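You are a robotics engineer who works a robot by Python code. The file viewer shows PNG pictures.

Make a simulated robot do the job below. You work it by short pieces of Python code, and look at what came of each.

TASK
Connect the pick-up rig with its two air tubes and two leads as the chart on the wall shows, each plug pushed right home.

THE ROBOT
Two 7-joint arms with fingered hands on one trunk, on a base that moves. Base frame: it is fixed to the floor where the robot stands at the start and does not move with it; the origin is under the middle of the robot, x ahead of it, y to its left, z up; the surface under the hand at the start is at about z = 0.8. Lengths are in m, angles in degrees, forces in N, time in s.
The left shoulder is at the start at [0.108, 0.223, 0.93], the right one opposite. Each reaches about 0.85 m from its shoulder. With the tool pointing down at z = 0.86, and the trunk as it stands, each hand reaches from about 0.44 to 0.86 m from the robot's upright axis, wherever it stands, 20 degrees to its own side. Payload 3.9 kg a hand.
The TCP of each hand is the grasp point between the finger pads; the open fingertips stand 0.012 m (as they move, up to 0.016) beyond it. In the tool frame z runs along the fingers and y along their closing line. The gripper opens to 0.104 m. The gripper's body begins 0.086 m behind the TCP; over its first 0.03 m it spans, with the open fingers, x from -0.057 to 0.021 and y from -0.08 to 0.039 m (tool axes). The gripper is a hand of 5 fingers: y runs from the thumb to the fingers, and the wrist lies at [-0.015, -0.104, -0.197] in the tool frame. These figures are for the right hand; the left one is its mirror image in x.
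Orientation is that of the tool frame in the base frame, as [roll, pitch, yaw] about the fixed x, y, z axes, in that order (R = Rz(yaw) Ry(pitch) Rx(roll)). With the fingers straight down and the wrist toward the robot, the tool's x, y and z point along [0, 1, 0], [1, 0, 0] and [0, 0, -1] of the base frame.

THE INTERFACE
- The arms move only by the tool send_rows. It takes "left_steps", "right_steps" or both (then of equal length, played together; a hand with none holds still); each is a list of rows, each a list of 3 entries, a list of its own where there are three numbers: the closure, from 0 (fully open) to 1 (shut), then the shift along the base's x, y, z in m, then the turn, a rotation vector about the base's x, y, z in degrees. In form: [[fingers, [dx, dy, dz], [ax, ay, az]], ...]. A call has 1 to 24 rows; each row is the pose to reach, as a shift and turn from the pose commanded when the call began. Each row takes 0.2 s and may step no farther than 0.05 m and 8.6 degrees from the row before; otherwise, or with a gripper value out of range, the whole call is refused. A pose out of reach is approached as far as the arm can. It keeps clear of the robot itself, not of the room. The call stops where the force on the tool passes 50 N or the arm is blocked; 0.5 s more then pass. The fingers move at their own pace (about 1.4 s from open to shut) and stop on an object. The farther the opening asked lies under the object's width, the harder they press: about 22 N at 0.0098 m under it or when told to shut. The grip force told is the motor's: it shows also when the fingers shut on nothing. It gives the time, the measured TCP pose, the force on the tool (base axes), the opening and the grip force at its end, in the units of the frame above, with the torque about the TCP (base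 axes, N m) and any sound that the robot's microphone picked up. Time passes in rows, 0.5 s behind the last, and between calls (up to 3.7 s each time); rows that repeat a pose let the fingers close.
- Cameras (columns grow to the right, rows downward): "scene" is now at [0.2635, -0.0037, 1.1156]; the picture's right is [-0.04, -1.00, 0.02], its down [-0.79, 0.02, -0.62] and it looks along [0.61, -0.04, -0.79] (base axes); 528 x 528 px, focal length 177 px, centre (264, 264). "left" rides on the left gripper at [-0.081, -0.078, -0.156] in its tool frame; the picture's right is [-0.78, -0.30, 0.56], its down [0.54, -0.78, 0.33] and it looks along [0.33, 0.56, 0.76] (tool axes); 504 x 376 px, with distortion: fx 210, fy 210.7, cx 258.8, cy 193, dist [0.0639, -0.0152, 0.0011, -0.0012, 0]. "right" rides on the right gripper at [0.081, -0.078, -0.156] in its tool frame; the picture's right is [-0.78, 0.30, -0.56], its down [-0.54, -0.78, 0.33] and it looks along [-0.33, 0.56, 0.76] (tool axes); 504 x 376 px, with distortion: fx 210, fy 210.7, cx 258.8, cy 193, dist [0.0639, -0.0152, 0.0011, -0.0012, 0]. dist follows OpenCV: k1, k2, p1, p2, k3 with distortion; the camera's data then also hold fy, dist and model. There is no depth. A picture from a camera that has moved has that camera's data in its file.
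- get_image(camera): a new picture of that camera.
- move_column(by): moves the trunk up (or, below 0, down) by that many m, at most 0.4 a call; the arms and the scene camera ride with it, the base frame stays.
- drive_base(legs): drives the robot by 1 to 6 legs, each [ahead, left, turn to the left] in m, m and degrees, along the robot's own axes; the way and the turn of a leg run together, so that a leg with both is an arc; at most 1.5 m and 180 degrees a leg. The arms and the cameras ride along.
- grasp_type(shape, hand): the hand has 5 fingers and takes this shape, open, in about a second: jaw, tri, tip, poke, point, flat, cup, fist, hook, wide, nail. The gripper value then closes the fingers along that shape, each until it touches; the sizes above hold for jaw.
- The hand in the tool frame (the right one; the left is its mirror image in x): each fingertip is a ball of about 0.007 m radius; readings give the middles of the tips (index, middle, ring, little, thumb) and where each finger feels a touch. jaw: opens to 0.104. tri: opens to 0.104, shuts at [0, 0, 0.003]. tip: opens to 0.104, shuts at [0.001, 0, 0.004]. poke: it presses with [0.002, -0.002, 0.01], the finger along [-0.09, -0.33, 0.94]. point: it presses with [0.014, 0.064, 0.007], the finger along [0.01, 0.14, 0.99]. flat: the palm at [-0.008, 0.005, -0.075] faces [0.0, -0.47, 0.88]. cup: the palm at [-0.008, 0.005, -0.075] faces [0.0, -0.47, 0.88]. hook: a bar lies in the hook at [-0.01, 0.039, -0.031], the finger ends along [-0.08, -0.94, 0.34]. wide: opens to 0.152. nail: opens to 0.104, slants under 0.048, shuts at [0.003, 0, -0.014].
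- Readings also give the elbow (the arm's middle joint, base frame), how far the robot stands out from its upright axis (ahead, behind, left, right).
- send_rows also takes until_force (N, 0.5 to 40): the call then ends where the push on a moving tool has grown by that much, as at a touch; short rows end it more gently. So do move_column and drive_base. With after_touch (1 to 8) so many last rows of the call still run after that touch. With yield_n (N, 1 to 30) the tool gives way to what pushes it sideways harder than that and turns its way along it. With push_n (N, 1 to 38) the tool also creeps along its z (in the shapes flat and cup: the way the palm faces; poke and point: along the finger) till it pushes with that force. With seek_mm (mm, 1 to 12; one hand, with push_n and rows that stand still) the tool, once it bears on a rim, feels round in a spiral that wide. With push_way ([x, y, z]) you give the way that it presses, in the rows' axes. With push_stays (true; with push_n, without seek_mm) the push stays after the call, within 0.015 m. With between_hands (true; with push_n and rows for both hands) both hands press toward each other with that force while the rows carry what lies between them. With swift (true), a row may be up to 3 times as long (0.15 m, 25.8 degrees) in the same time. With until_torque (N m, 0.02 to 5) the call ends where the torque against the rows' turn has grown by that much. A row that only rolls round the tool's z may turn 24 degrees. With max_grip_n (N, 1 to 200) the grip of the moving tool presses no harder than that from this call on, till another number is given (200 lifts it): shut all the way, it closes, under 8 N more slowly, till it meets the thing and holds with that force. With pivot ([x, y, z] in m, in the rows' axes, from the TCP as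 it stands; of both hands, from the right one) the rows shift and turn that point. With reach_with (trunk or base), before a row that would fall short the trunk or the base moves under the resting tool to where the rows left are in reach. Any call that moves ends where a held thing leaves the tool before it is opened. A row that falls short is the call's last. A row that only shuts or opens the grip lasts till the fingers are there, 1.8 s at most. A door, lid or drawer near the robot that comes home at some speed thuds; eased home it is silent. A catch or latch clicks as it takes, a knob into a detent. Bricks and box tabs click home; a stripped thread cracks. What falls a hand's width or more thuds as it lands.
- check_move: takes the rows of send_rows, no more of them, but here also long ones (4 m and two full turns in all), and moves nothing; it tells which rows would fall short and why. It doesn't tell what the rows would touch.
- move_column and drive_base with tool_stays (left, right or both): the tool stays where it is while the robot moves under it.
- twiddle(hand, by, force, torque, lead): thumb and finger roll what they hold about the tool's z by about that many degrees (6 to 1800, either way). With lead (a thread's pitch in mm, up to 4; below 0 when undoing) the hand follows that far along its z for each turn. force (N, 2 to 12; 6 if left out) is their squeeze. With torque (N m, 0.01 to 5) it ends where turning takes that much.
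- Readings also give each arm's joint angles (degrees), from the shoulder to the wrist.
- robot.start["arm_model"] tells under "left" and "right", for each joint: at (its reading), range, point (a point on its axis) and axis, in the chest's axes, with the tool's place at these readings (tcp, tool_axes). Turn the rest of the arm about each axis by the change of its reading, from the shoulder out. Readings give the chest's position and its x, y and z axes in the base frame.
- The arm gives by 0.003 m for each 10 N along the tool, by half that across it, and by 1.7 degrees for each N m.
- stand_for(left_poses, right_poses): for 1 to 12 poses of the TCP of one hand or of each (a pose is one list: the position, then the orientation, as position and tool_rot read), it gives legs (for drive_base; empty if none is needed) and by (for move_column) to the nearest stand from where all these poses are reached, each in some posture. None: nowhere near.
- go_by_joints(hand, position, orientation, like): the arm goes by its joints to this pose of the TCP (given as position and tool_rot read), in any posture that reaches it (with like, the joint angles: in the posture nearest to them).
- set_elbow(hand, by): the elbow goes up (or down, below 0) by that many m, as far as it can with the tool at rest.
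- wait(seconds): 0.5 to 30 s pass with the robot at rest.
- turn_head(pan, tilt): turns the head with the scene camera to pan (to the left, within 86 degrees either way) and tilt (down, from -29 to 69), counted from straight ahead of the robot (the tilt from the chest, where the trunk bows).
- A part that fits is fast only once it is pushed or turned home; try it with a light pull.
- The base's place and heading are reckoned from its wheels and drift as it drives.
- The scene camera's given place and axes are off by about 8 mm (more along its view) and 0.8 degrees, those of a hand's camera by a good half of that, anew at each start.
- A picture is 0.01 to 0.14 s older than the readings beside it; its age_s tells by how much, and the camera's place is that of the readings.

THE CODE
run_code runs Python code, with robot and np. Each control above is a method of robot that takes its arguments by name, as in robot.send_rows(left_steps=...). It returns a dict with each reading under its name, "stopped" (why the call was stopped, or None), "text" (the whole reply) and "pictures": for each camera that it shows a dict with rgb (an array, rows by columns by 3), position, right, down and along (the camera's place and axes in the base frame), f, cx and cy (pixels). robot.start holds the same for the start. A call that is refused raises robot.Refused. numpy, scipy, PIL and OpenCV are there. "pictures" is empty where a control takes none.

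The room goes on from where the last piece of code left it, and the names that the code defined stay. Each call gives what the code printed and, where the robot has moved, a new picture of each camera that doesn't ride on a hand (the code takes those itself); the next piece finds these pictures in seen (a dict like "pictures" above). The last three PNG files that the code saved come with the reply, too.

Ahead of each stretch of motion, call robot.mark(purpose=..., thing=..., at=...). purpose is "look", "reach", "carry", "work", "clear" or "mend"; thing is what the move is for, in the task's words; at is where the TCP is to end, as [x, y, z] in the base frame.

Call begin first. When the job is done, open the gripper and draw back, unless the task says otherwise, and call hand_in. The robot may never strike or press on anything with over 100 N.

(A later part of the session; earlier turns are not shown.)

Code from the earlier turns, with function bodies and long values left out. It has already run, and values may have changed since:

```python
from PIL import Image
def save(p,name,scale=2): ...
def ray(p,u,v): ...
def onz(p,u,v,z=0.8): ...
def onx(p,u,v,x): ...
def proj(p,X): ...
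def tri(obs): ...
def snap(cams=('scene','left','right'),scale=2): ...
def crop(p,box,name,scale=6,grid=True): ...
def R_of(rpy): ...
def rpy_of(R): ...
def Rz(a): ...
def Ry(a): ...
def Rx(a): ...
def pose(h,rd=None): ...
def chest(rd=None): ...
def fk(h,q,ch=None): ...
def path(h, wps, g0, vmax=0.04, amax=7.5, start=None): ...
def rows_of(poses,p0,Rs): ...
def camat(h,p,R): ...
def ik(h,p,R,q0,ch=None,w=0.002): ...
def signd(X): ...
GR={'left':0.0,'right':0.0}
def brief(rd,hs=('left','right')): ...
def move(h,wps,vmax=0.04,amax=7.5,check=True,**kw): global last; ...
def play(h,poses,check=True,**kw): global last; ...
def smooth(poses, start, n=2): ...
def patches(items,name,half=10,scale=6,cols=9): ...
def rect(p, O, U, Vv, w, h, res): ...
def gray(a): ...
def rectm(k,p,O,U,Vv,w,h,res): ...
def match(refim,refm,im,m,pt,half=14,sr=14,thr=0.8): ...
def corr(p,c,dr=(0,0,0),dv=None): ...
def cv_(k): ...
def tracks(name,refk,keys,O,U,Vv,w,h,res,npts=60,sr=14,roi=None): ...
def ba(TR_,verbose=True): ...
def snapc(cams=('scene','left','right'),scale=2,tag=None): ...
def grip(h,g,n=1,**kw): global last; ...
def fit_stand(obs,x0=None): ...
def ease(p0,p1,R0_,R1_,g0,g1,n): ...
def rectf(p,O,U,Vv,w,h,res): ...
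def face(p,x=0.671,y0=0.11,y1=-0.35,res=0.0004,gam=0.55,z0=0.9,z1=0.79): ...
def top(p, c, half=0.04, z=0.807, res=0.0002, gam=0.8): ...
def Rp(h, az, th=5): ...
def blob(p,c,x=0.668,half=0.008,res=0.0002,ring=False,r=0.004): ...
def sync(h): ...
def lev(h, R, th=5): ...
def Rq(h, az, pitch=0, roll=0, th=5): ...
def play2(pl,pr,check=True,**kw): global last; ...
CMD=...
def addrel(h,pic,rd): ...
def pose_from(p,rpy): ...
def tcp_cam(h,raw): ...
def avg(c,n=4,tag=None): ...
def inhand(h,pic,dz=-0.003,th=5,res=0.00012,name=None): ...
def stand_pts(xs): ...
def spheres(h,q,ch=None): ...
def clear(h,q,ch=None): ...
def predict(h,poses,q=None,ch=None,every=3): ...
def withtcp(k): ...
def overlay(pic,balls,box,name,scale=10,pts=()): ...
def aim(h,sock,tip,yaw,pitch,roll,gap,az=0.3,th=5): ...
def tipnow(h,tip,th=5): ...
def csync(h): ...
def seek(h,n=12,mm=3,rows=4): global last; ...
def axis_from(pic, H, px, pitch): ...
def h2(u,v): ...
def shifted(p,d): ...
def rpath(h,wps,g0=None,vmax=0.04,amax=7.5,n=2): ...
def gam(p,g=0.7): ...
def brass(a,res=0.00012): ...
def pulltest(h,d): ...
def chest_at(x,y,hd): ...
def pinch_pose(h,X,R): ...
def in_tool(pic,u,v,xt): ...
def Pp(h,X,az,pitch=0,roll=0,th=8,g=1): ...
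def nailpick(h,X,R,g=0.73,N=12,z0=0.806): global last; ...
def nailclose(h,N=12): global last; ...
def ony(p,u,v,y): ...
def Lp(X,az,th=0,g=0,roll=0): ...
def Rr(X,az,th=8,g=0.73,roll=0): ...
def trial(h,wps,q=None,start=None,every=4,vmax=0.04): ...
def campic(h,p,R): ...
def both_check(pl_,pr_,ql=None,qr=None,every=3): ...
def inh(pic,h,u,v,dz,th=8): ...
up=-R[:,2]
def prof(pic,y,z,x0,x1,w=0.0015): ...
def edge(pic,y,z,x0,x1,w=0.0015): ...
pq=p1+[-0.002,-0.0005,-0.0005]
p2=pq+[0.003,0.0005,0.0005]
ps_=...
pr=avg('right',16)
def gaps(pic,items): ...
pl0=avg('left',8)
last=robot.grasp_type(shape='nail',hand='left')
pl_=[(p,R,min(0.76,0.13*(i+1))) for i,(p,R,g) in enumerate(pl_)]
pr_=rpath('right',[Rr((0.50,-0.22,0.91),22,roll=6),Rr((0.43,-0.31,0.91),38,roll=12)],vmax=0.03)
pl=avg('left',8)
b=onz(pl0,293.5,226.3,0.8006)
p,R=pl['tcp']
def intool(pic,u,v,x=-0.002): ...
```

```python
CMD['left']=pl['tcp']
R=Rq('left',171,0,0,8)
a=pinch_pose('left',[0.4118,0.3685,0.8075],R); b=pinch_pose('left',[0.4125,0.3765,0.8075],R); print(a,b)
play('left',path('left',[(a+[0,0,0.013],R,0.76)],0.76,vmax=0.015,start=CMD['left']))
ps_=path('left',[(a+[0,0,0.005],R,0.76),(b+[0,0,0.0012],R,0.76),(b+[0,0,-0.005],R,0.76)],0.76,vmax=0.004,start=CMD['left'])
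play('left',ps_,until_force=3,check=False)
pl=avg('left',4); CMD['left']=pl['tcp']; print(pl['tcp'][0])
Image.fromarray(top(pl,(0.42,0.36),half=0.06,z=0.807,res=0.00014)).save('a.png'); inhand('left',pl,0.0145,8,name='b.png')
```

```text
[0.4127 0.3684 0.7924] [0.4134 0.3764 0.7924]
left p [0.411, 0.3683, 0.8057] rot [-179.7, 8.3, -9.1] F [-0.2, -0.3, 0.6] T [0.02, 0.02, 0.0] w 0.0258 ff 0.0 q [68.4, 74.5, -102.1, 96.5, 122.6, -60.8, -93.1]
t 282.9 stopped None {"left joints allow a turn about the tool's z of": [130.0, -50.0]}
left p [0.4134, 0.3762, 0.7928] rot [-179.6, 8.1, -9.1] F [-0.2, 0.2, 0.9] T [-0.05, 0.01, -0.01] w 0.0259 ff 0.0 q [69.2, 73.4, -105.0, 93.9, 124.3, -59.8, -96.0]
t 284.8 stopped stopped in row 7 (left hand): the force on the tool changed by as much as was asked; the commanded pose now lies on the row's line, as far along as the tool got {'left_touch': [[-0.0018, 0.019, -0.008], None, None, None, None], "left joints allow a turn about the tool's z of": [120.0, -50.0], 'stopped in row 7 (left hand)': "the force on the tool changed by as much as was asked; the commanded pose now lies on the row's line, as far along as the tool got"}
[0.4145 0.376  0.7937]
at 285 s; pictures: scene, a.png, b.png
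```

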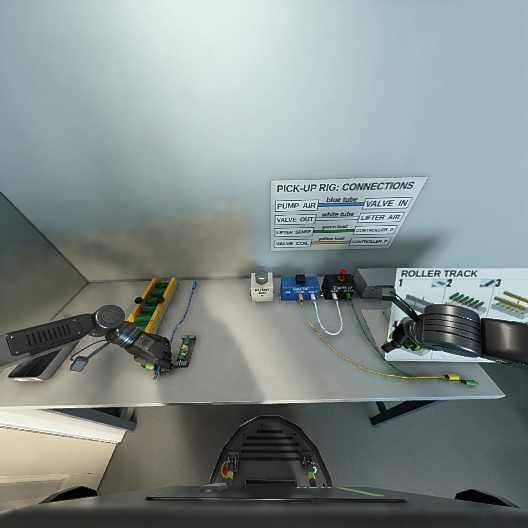

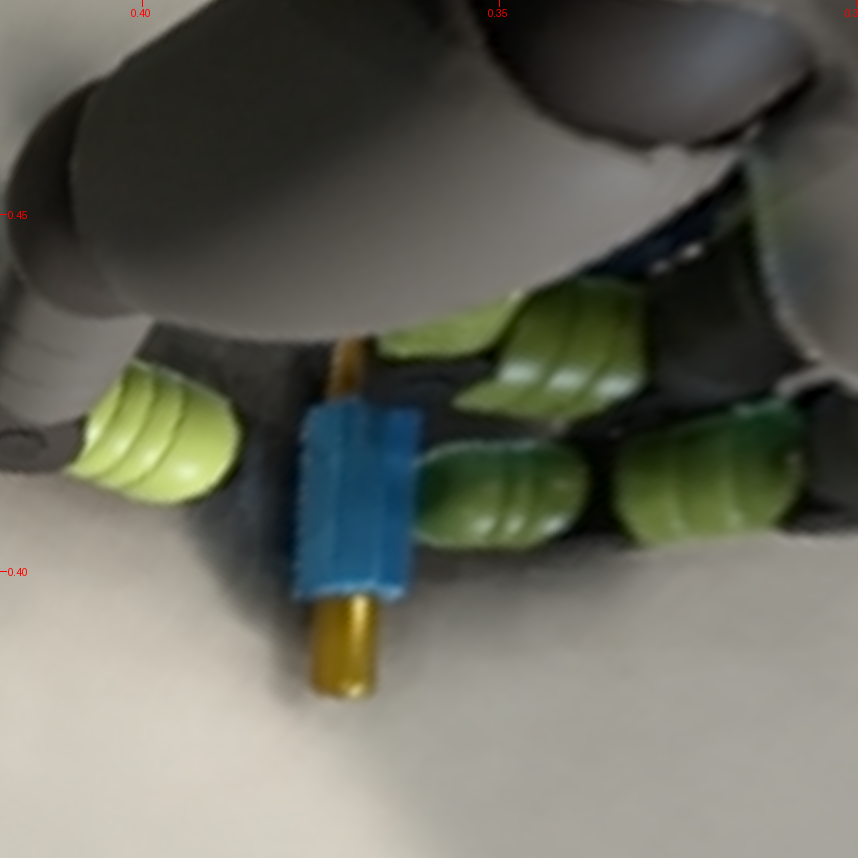

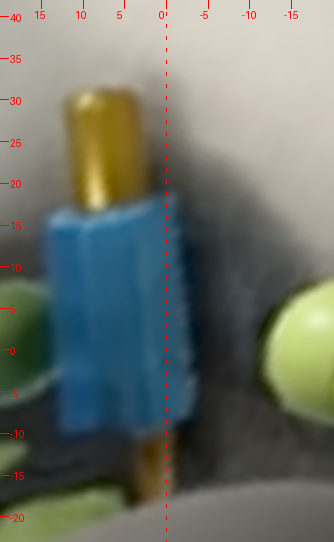

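```python
pic=nailclose('left',12)
im,a_=inhand('left',pic,0.0145,8,name='b.png'); print(brass(a_))
p,R=CMD['left']
w=[(p+[0,0.001,0.02],R,1),Pp('left',(0.42,0.355,0.885),188,0,0),Pp('left',(0.455,0.28,0.925),235,0,-4),Pp('left',(0.505,0.16,0.915),285,0,-12),Pp('left',(0.54,0.04,0.885),325,0,-20),Pp('left',(0.565,-0.04,0.865),346,0,-24)]
psB=rpath('left',w,vmax=0.025,amax=7); print(len(psB))
q=predict('left',psB,every=3)
skI=np.array([0.6675,-0.0605,0.8398])
for roll in(-20,-24,-28):
  for gap in(0.012,-0.024):
    a,B=aim('left',skI,[0.031,0.002,0.0145],3,0,roll,gap,th=8); print(roll,gap,end=' '); predict('left',[(a,B,1)],q=q)
```

```text
left p [0.4131, 0.3747, 0.7917] rot [-179.7, 8.1, -9.0] F [0.8, 0.2, 3.9] T [-0.05, 0.0, 0.03] w 0.0089 ff 11.8 q [69.0, 73.4, -104.9, 93.6, 124.5, -59.8, -96.3]
t 287.2 stopped None {'left_mean force': [-0.09, 0.18, 3.1], 'left_touch': [[-0.0026, 0.0063, -0.0125], None, None, None, [-0.0029, -0.0081, -0.0142]], 'right_mean force': [0.21, 0.23, 0.17], "left joints allow a turn about the tool's z of": [120.0, -50.0]}
[[-0.003, 0.0097, -0.0136], [0.0097, -0.003, -0.0574], [0.0256, -0.0059, -0.0641], [0.0373, -0.0052, -0.0699], [-0.0031, -0.0127, -0.0165]]
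[(0.024, -0.0016), (0.029, -0.0016), (-0.0125, -0.0026)]
29
0 [0.414 0.375 0.812] [  71.   75. -104.   95.  124.  -62.  -94.] 0.0 0.0 elb [0.23 0.56 1.17] {'roller': (0.017, 'hand'), 'track': (0.028, 'hand')}
3 [0.422 0.354 0.865] [  76.   82. -102.  106.  122.  -55.  -74.] 0.0 0.0 elb [0.2  0.57 1.19] {}
6 [0.435 0.324 0.887] [  78.   85. -102.  116.  110.  -44.  -43.] 0.0 0.0 elb [0.18 0.57 1.2 ] {}
9 [0.45  0.292 0.904] [  80.   84. -101.  125.   84.  -39.    1.] 0.0 0.0 elb [0.19 0.57 1.2 ] {}
12 [0.466 0.251 0.908] [ 78.  76. -99. 131.  58. -47.  46.] 0.0 0.0 elb [0.23 0.56 1.19] {}
15 [0.484 0.206 0.904] [ 76.  63. -96. 131.  47. -64.  78.] 0.0 0.0 elb [0.3  0.53 1.17] {}
18 [0.502 0.158 0.899] [ 75.  48. -93. 126.  47. -81. 102.] 0.0 0.0 elb [0.36 0.48 1.15] {}
21 [0.519 0.098 0.886] [ 72.  33. -90. 116.  49. -92. 123.] 0.0 0.0 elb [0.41 0.41 1.12] {}
24 [0.537 0.036 0.871] [ 69.  19. -87. 102.  53. -99. 141.] 0.0 0.0 elb [0.43 0.33 1.09] {}
27 [ 0.556 -0.025  0.856] [  66.    6.  -84.   86.   53. -100.  152.] 0.0 0.0 elb [0.43 0.26 1.08] {}
28 [ 0.563 -0.046  0.851] [  66.    2.  -83.   80.   53. -100.  156.] 0.0 0.0 elb [0.43 0.24 1.07] {}
-20 0.012 0 [ 0.624 -0.066  0.826] [ 67. -11. -84.  51.  50. -95. 155.] 0.0 0.0 elb [0.42 0.16 1.09] {'pump': (0.033, 'hand'), 'valve': (0.032, 'hand')}
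-20 -0.024 0 [ 0.66  -0.066  0.826] [ 70. -17. -83.  34.  51. -89. 146.] 0.0 0.0 elb [0.42 0.13 1.1 ] {'pump': (0.003, 'hand'), 'cyl': (0.026, 'hand'), 'valve': (-0.001, 'hand'), 'cube': (0.013, 'hand')}
-24 0.012 0 [ 0.624 -0.067  0.827] [ 66.  -8. -82.  55.  51. -93. 155.] 0.0 0.0 elb [0.43 0.18 1.08] {'pump': (0.032, 'hand'), 'valve': (0.032, 'hand')}
-24 -0.024 0 [ 0.66  -0.067  0.827] [ 69. -13. -82.  40.  52. -88. 147.] 0.0 0.0 elb [0.42 0.15 1.09] {'pump': (0.002, 'hand'), 'cyl': (0.025, 'hand'), 'valve': (-0.0, 'hand'), 'cube': (0.015, 'hand')}
-28 0.012 0 [ 0.624 -0.068  0.827] [ 66.  -6. -81.  59.  51. -91. 156.] 0.0 0.0 elb [0.43 0.19 1.07] {'pump': (0.032, 'hand'), 'valve': (0.033, 'hand')}
-28 -0.024 0 [ 0.66  -0.068  0.827] [ 68. -10. -80.  45.  53. -86. 148.] 0.0 0.0 elb [0.43 0.17 1.09] {'pump': (0.0, 'hand'), 'cyl': (0.023, 'hand'), 'valve': (0.0, 'hand'), 'cube': (0.017, 'hand')}
at 287 s; pictures: scene, b.png
```

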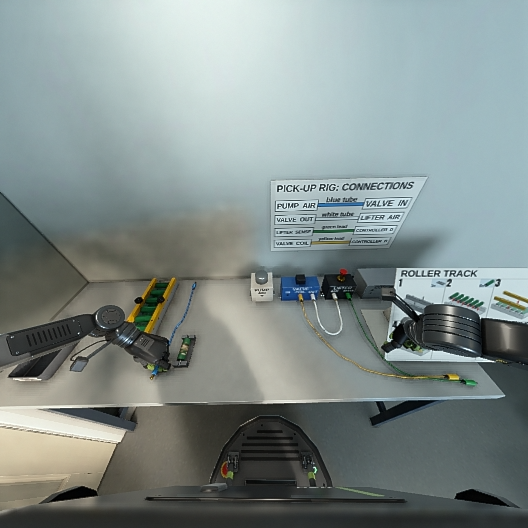

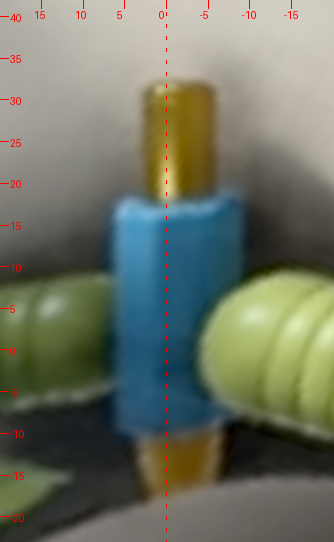

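```python
picB0=pic
robot.mark(purpose='carry',thing='blue tube plug to VALVE IN',at=[0.624,-0.066,0.826])
play('left',psB[:17])
ps=avg('scene',2); pl=avg('left',2); save(pl,'l.png',2); crop(ps,(100,240,360,410),'s.png',4)
inhand('left',pl,0.0145,8,name='b.png')
```

```text
left p [0.4895, 0.1889, 0.9006] rot [-169.8, 8.8, 93.9] F [-0.4, -0.2, -0.5] T [0.0, 0.06, -0.02] w 0.008 ff 12.4 q [76.6, 57.8, -96.0, 130.4, 45.8, -69.4, 87.8]
t 291.5 stopped None {'left_touch': [[-0.0044, 0.0061, -0.0135], None, None, None, [-0.0033, -0.0079, -0.0156]], "left joints allow a turn about the tool's z of": [230.0, -100.0]}
at 294 s; pictures: scene, l.png, s.png, b.png
```

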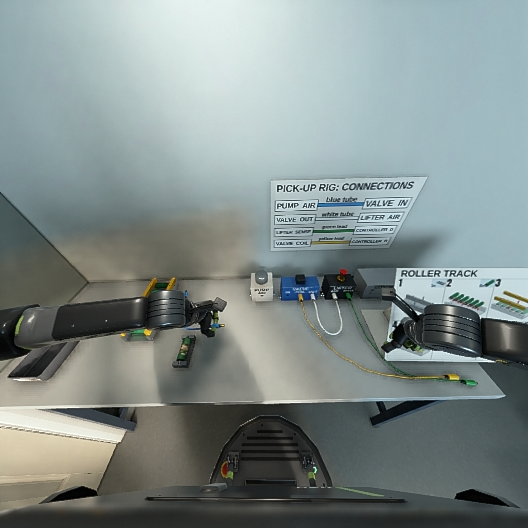

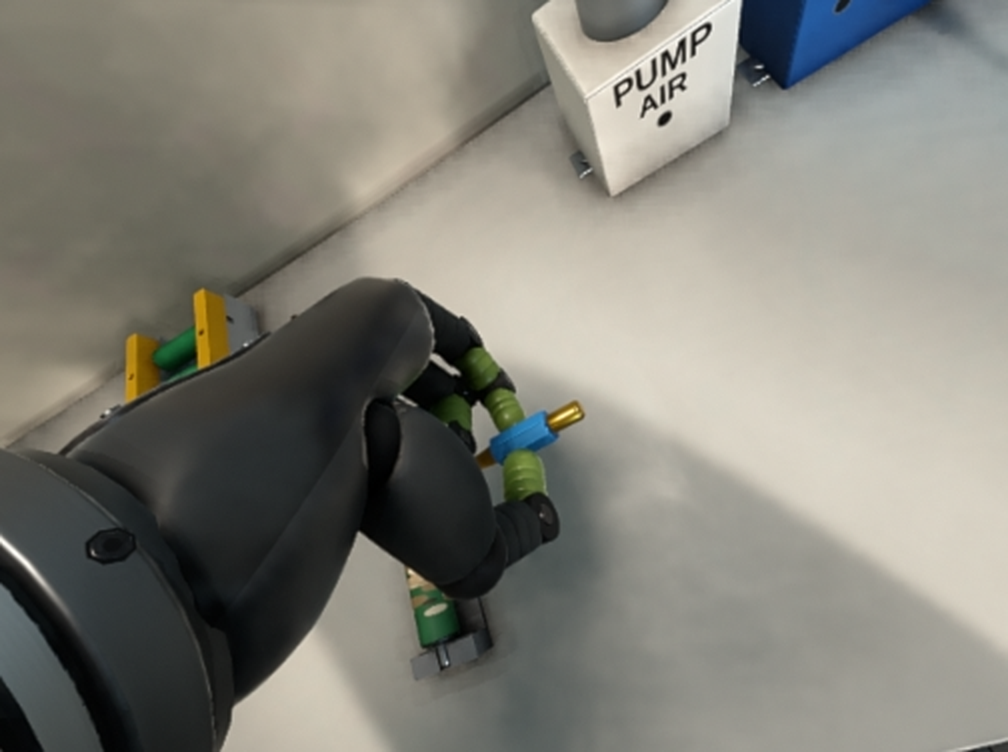

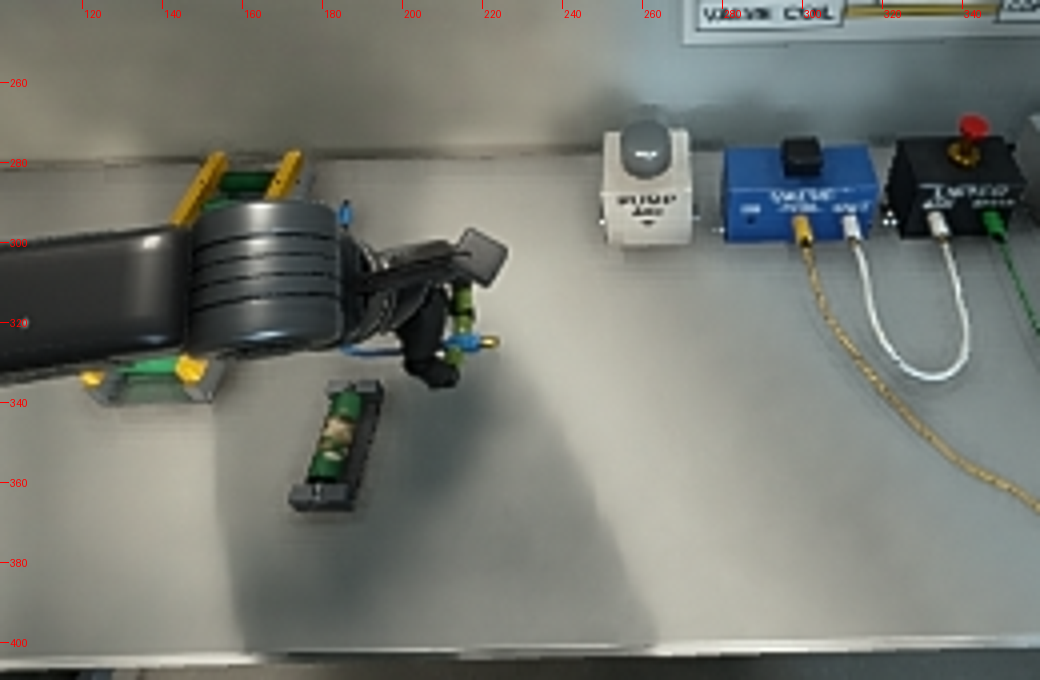

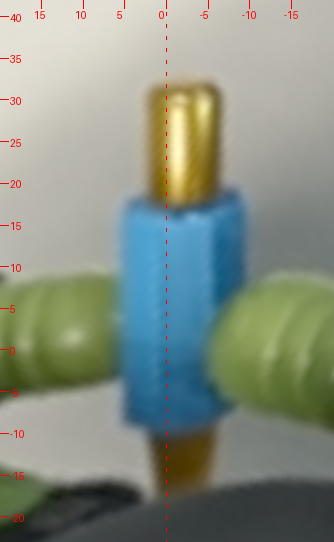

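```python
print(blob(pl,(0.0448,0.84),x=0.6666,r=0.004))
play('left',psB[17:])
ps=avg('scene',4); pl=avg('left',8); save(pl,'l.png',2); crop(ps,(100,240,360,410),'s.png',4)
im,a_=inhand('left',pl,0.0145,8,name='b.png'); print(brass(a_))
print(blob(pl,(-0.0605,0.84),x=0.6675,r=0.004),blob(pl,(0.0448,0.84),x=0.6666,r=0.004),pl['position'],pl['tcp'][0])
```

```text
(array([0.6666, 0.0446, 0.8384]), 0.7583149075508118)
left p [0.5615, -0.0457, 0.8497] rot [-155.9, 7.4, 169.2] F [0.6, 0.6, -0.7] T [-0.01, -0.01, -0.01] w 0.0083 ff 11.8 q [66.7, 2.7, -84.7, 81.4, 53.6, -99.3, 157.3]
t 301.2 stopped None {'left_touch': [[-0.0042, 0.0064, -0.0134], None, None, None, [-0.0042, -0.0079, -0.0155]], "left joints allow a turn about the tool's z of": [360.0, -40.0]}
[(0.024, -0.0013), (0.029, -0.0011), (-0.0125, -0.0015)]
(array([ 0.6675, -0.0599,  0.8358]), 0.8042798638343811) (array([0.6666, 0.0478, 0.8358]), 0.6794722676277161) [ 0.6094 -0.0656  1.0282] [ 0.5608 -0.045   0.8489]
at 302 s; pictures: scene, l.png, s.png, b.png
```

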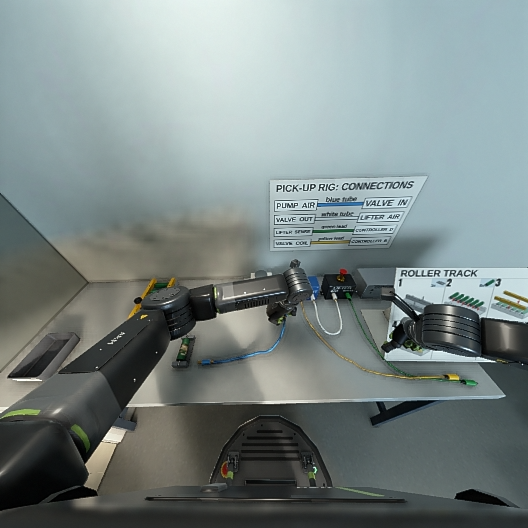

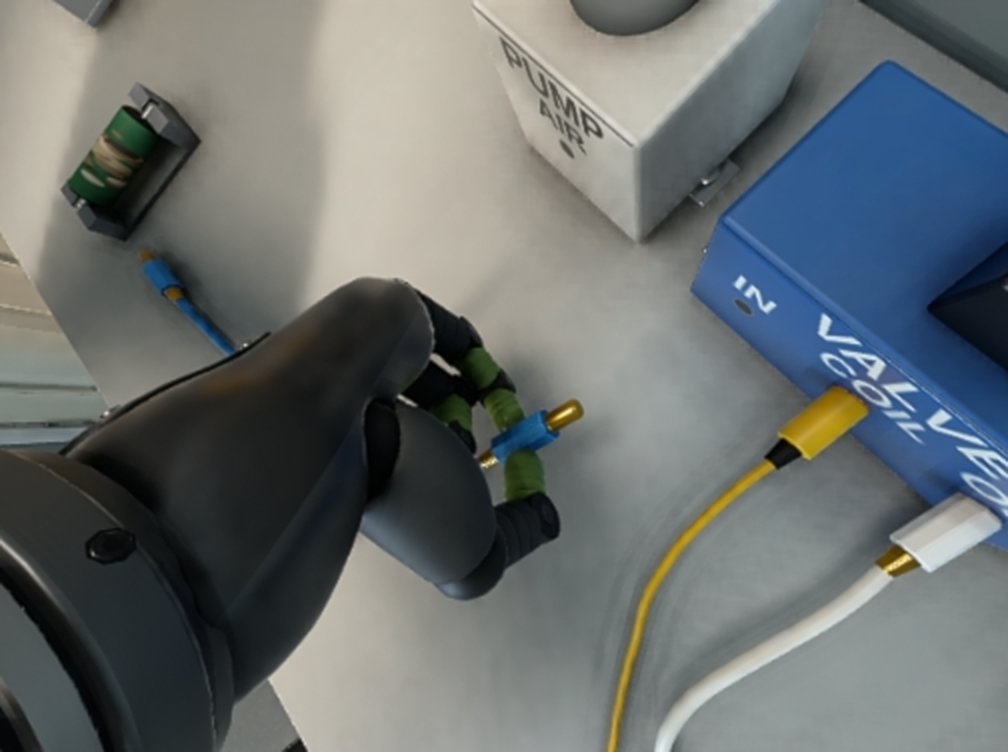

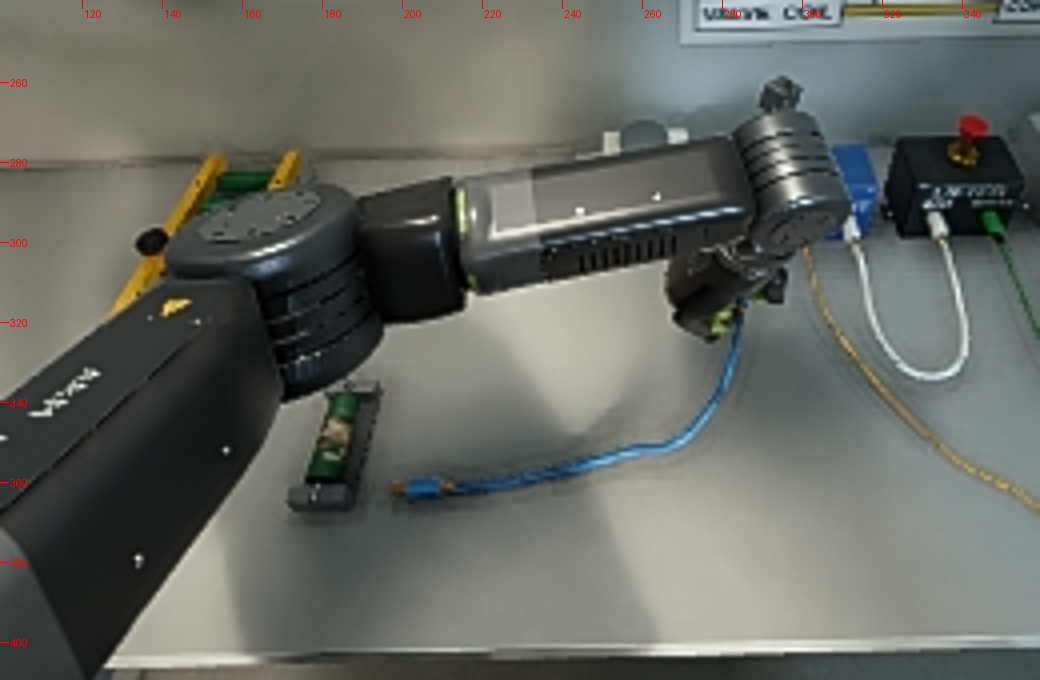

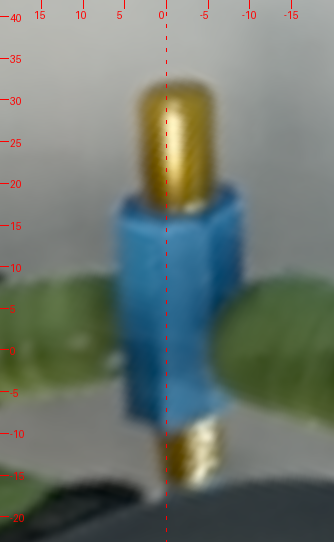

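```python
tipB=np.array([0.0315,-0.0013,0.0145])
skI=np.array([0.6675,-0.0602,0.8402])
a,B=aim('left',skI,tipB,1,0,-24,0.012,th=8)
a0,B0=aim('left',skI+[0,0.001,0.006],tipB,1,0,-24,0.035,az=-3,th=8)
CMD['left']=(0.5*(CMD['left'][0]+pl['tcp'][0]),pl['tcp'][1])
ps_=rpath('left',[(a0,B0,1),(a,B,1)],vmax=0.014,amax=5)
play('left',ps_)
pl=avg('left',8); save(pl,'l.png',2)
Image.fromarray(top(pl,(0.65,-0.08),half=0.05,z=0.840,res=0.00012)).save('a.png')
im,a_=inhand('left',pl,0.0145,8,name='b.png'); print(brass(a_))
p,R=pl['tcp']; F=lev('left',R,8); print(a,p,p+F@tipB,pl['position'],rpy_of(F))
```

```text
left p [0.6235, -0.0662, 0.8241] rot [-155.4, 8.1, -177.2] F [0.1, 0.4, -1.1] T [-0.01, -0.03, 0.01] w 0.0075 ff 11.9 q [66.3, -7.6, -82.0, 56.2, 51.2, -93.6, 157.6]
t 304.0 stopped None {'left_touch': [[-0.0028, 0.0062, -0.0135], None, None, None, [-0.0036, -0.0078, -0.0149]], "left joints allow a turn about the tool's z of": [250.0, -50.0]}
[(0.024, -0.0028), (0.029, -0.0029), (-0.0125, -0.002)]
[ 0.6241 -0.0646  0.8262] [ 0.6244 -0.0657  0.8243] [ 0.6557 -0.0611  0.8384] [ 0.6741 -0.0722  1.0043] [-24.3483  -0.7727  -0.4869]
at 304 s; pictures: scene, l.png, a.png, b.png
```

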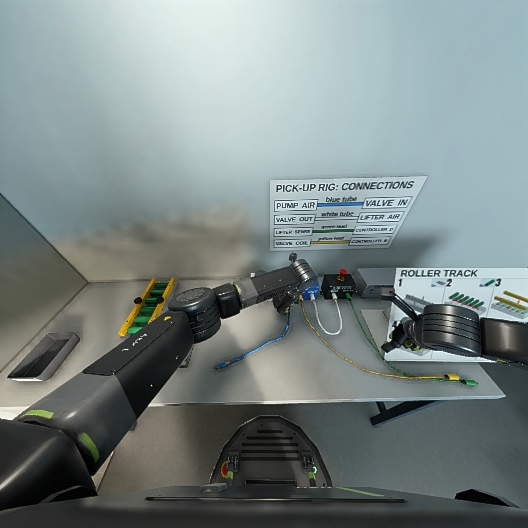

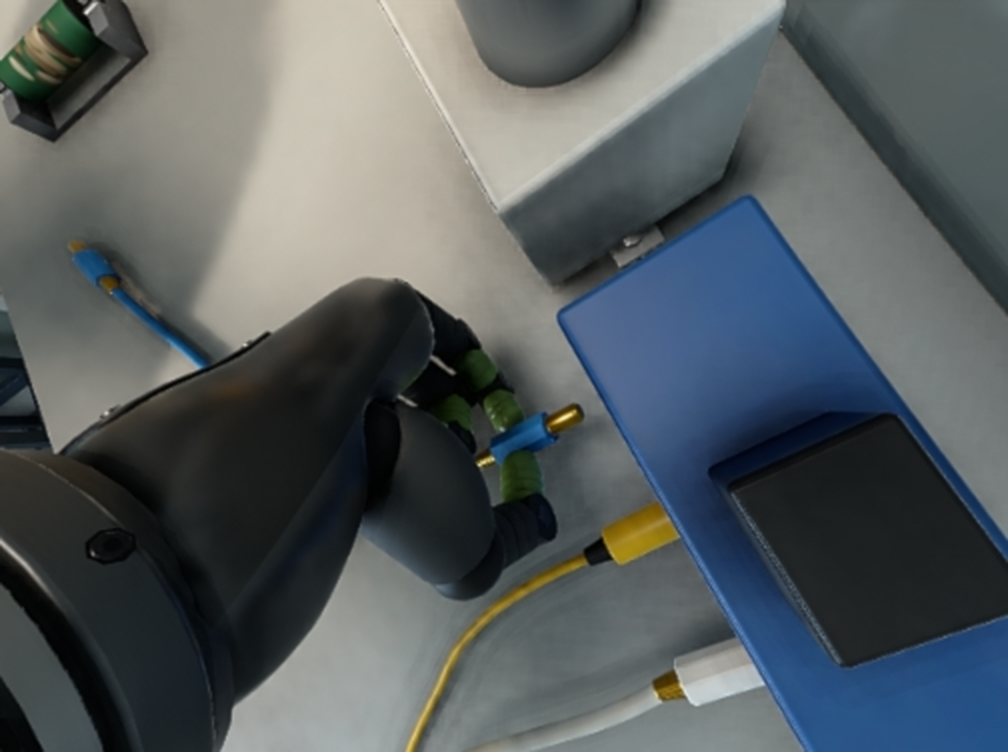

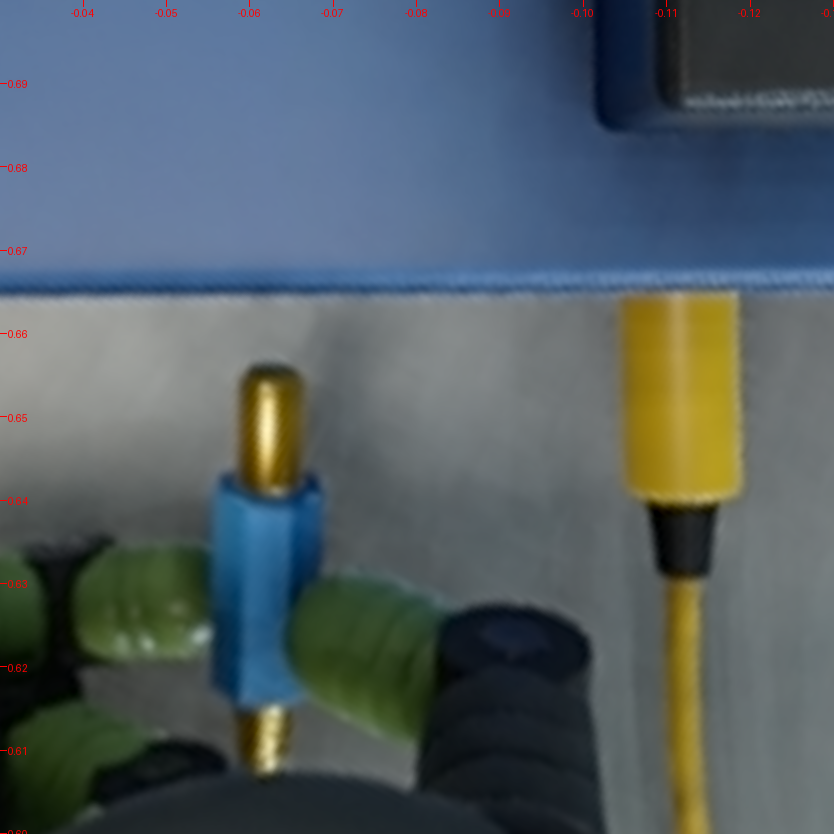

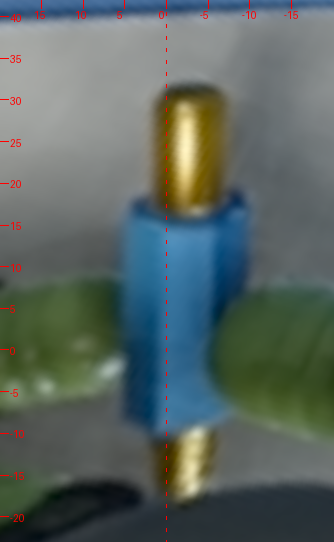

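```python
tipB=np.array([0.0315,-0.0029,0.0145])
p,R=pl['tcp']; CMD['left']=(p,R)
d=np.array([0,0.0011,0.001])
robot.mark(purpose='work',thing='push blue tube plug into VALVE IN',at=list(map(float,p+d+[0.027,0,0])))
ps_=path('left',[(p+d+[0.004,0,0],R,1),(p+d+[0.025,0,0],R,1)],1,vmax=0.003,start=CMD['left'])
play('left',ps_,until_force=5,check=False)
pl=avg('left',6); p,R=pl['tcp']; print('tip',p+lev('left',R,8)@tipB)
Image.fromarray(top(pl,(0.65,-0.08),half=0.05,z=0.840,res=0.00012)).save('a.png')
```

```text
left p [0.6347, -0.0655, 0.8254] rot [-155.4, 8.1, -177.2] F [-2.0, 0.3, 0.0] T [-0.04, -0.02, -0.01] w 0.0073 ff 11.9 q [66.8, -8.8, -81.4, 52.6, 51.0, -92.6, 155.4]
t 306.0 stopped stopped in row 6 (left hand): the force on the tool changed by as much as was asked; the commanded pose now lies on the row's line, as far along as the tool got {'left_touch': [[-0.0032, 0.0057, -0.0139], None, None, None, [-0.0027, -0.008, -0.0147]], "left joints allow a turn about the tool's z of": [230.0, -30.0], 'stopped in row 6 (left hand)': "the force on the tool changed by as much as was asked; the commanded pose now lies on the row's line, as far along as the tool got"}
tip [ 0.666  -0.0611  0.841 ]
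at 306 s; pictures: scene, a.png
```

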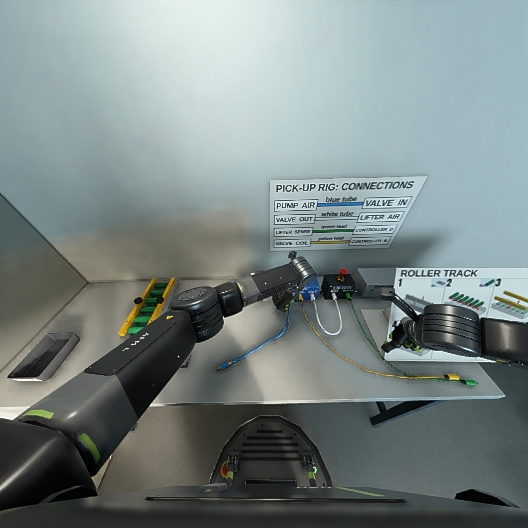

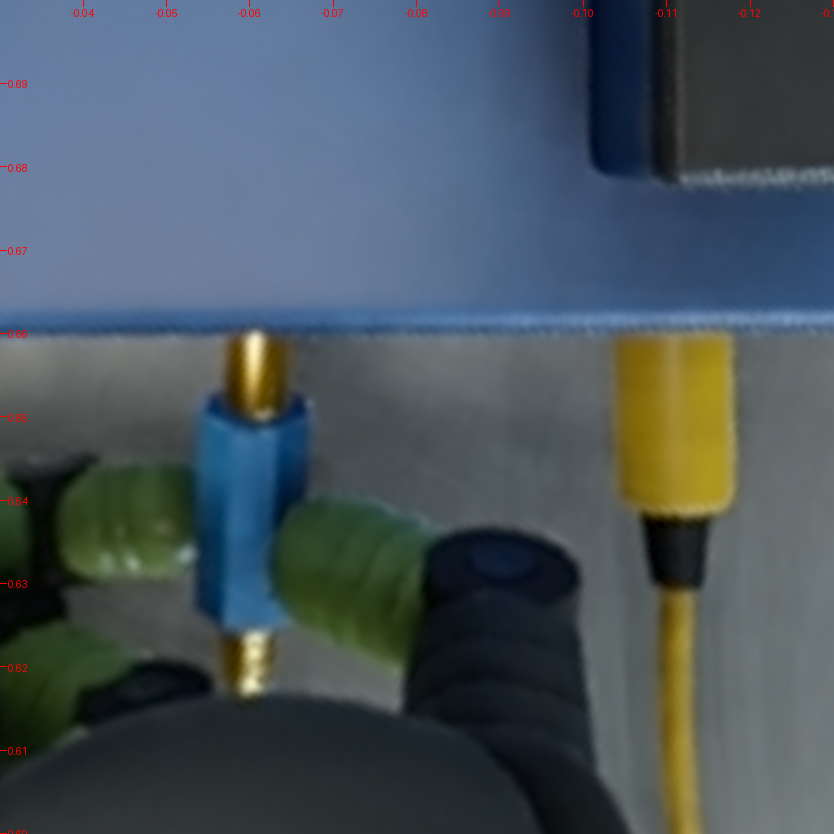

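```python
g_=np.array(Image.open('b.png').convert('RGB')).astype(np.float32)
im0,_=inhand('left',picB0,0.0145,8); im1,_=inhand('left',pl,0.0145,8)
Image.fromarray(np.hstack([im0,g_.astype(np.uint8),im1])).resize((3*im0.shape[1]*3//2,im0.shape[0]*3//2),Image.BICUBIC).save('c.png')
res=0.00012; xa=0.042-np.arange(im0.shape[0])*res; ya=0.02-np.arange(im0.shape[1])*res
for nm,im,lat in(('table',im0,-0.0016),('gap',g_,-0.0026),('now',im1,-0.0026)):
    im=np.array(im,np.float32); ch=(im[...,0]-im[...,2])/(im[...,0]+im[...,2]+10)
    sel=(abs(ya-lat)<0.0022)&(abs(ya)>0.0003); v=ch[:,sel].mean(1); g=np.convolve(np.gradient(v),np.ones(9)/9,'same')
    f=lambda lo,hi,s: round(1000*xa[(xa>lo)&(xa<hi)][np.argmax(s*g[(xa>lo)&(xa<hi)])],2)
    print(nm,'tip end',f(0.028,0.036,1),'tip base',f(0.013,0.021,-1),'body back',f(-0.013,-0.006,1))
ps=avg('scene',12); crop(ps,(270,280,320,330),'s.png',18)
p,R=pl['tcp']; F=lev('left',R,8)
print(proj(ps,[p+F@[-0.018,-0.002,0.0145],p+F@[-0.04,-0.002,0.0145],[0.632,-0.1105,0.84],[0.632,-0.1602,0.84]]))
```

```text
table tip end 31.08 tip base 18.72 body back -10.92
gap tip end 31.08 tip base 15.96 body back -9.12
now tip end 34.68 tip base 15.24 body back -9.72
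[[288.3868 304.8245]
 [288.9838 309.7337]
 [300.835  301.2464]
 [313.4919 300.9781]]
at 306 s; pictures: c.png, s.png
```

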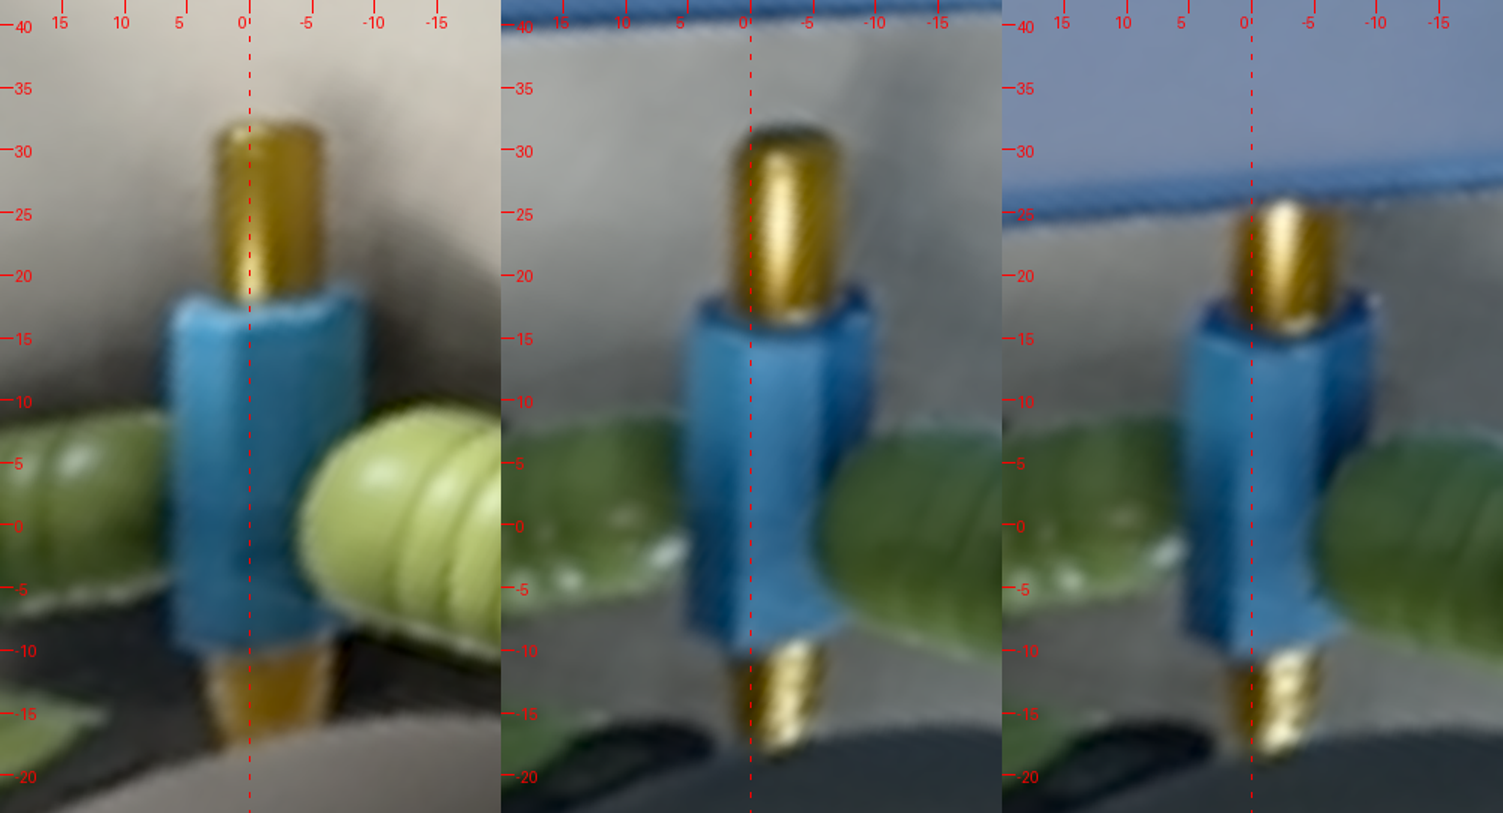

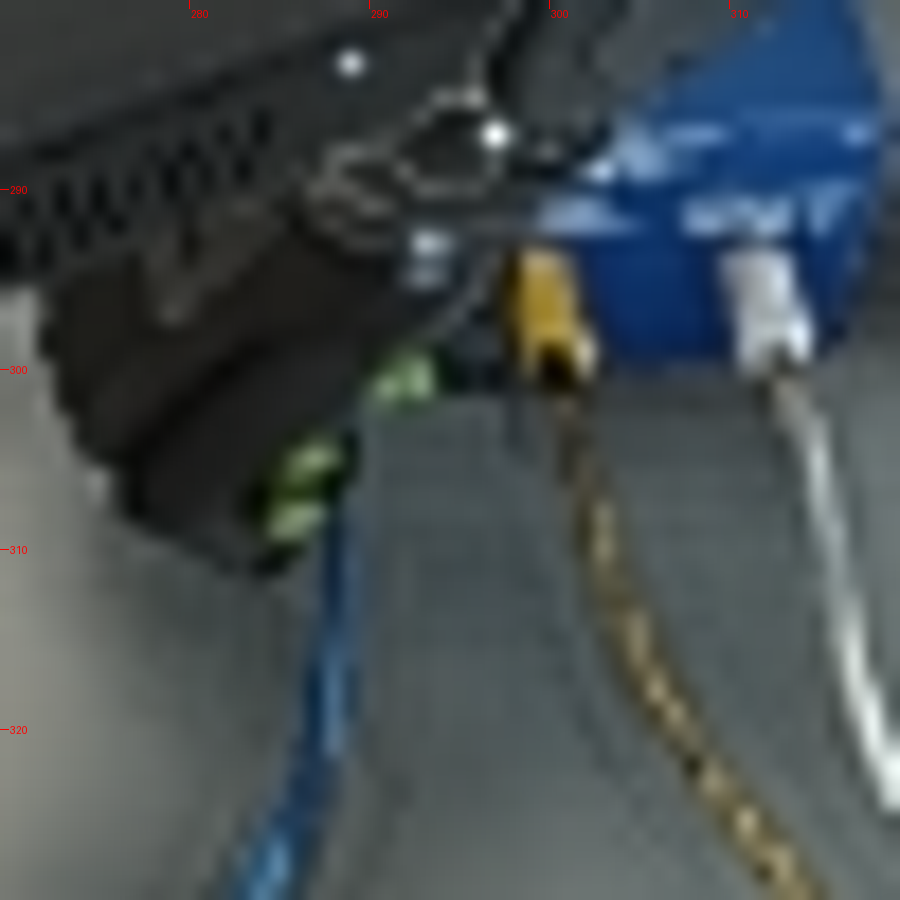

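```python
p,R=pl['tcp']; CMD['left']=(p,R); pT=p.copy()
play('left',[(p+[-0.002,0,0],R,1),(p+[-0.0025,0,-0.0025],R,1)],check=False)
ps_=path('left',[(p+[0.013,0,-0.0025],R,1)],1,vmax=0.0026,start=CMD['left'])
play('left',ps_,until_force=5,check=False)
pl=avg('left',6); p,R=pl['tcp']; print('tip',p+lev('left',R,8)@tipB)
Image.fromarray(top(pl,(0.65,-0.08),half=0.05,z=0.840,res=0.00012)).save('a.png')
```

```text
left p [0.6332, -0.0654, 0.8245] rot [-155.4, 8.1, -177.2] F [0.2, -0.3, 0.2] T [-0.01, 0.01, 0.03] w 0.008 ff 11.9 q [66.5, -8.8, -81.5, 52.8, 50.9, -92.6, 155.6]
t 306.8 stopped None {'left_touch': [[-0.0026, 0.0054, -0.0143], None, None, None, [-0.0039, -0.0076, -0.0151]], "left joints allow a turn about the tool's z of": [230.0, -40.0]}
left p [0.6357, -0.0643, 0.8237] rot [-155.4, 8.1, -177.2] F [-2.8, 0.1, -0.8] T [-0.04, -0.05, -0.01] w 0.0082 ff 11.7 q [66.5, -8.9, -81.3, 52.0, 50.7, -92.2, 155.0]
t 308.1 stopped stopped in row 4 (left hand): the force on the tool changed by as much as was asked; the commanded pose now lies on the row's line, as far along as the tool got {'left_touch': [[-0.0033, 0.0059, -0.0138], None, None, None, [-0.003, -0.008, -0.0147]], "left joints allow a turn about the tool's z of": [230.0, -30.0], 'stopped in row 4 (left hand)': "the force on the tool changed by as much as was asked; the commanded pose now lies on the row's line, as far along as the tool got"}
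tip [ 0.6677 -0.0612  0.838 ]
at 308 s; pictures: scene, a.png
```

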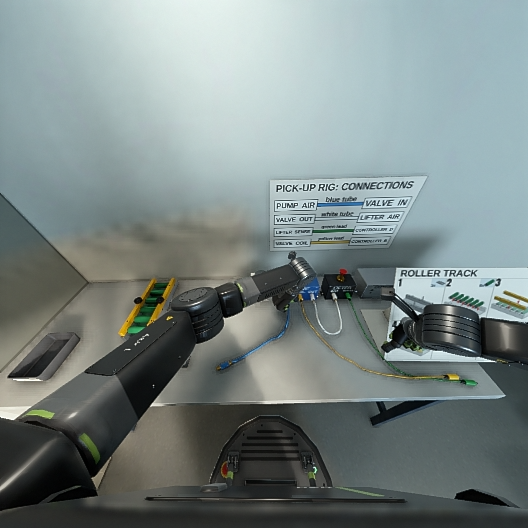

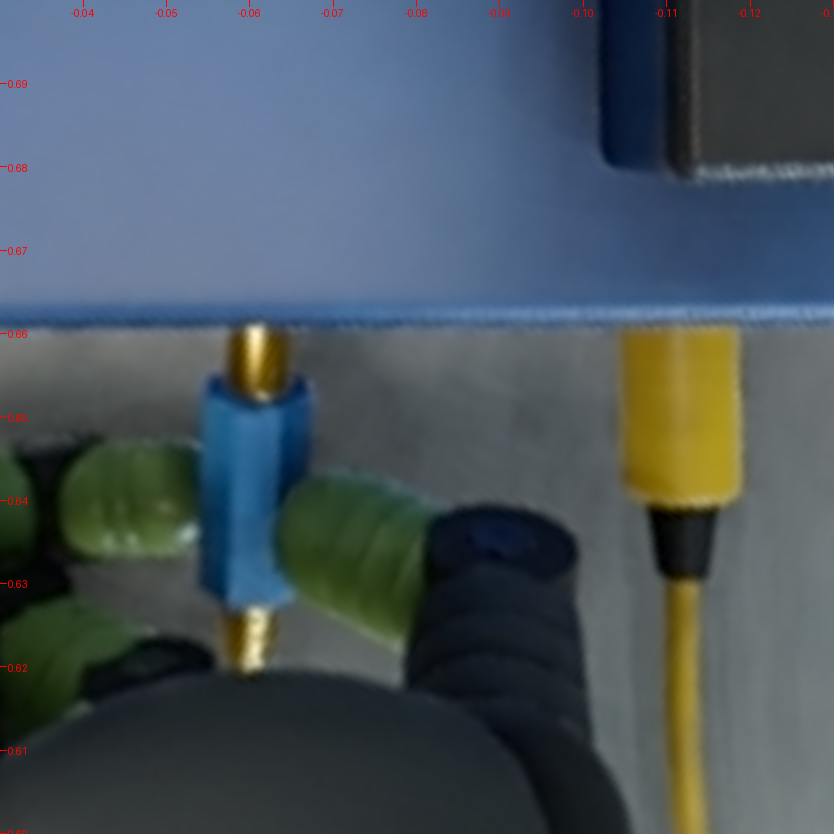

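```python
last=robot.wait(seconds=1.0); brief(last,('left',)); print(last['text'][:300])
im1,_=inhand('left',pl,0.0145,8)
Image.fromarray(np.hstack([im0,g_.astype(np.uint8),im1])).resize((3*im0.shape[1]*3//2,im0.shape[0]*3//2),Image.BICUBIC).save('c.png')
```

```text
left p [0.6346, -0.065, 0.8234] rot [-155.4, 8.1, -177.2] F [-2.2, 0.1, -0.1] T [-0.04, -0.02, 0.04] w 0.0082 ff 12.0 q [66.5, -8.8, -81.2, 52.2, 50.7, -92.3, 155.0]
t 309.1 stopped None {'left_mean force': [-2.42, 0.7, -0.73], 'left_touch': [[-0.0032, 0.0065, -0.0135], None, None, None, [-0.0031, -0.0077, -0.0144]], 'right_mean force': [-0.24, -0.08, -0.03]}
time: 309.1
left_position: [0.6346, -0.065, 0.8234]
left_tool_rot: [-155.4, 8.1, -177.2]
left_force: [-2.2, 0.1, -0.1]
left_mean force: [-2.42, 0.7, -0.73]
left_ft_torque: [-0.04, -0.02, 0.04]
left_grip_width: 0.0082
left_finger_force: 12.0
left_shape: nail
left_fingertips: [[-0.0038, 0.0102, -0.013
at 309 s; pictures: scene, c.png
```

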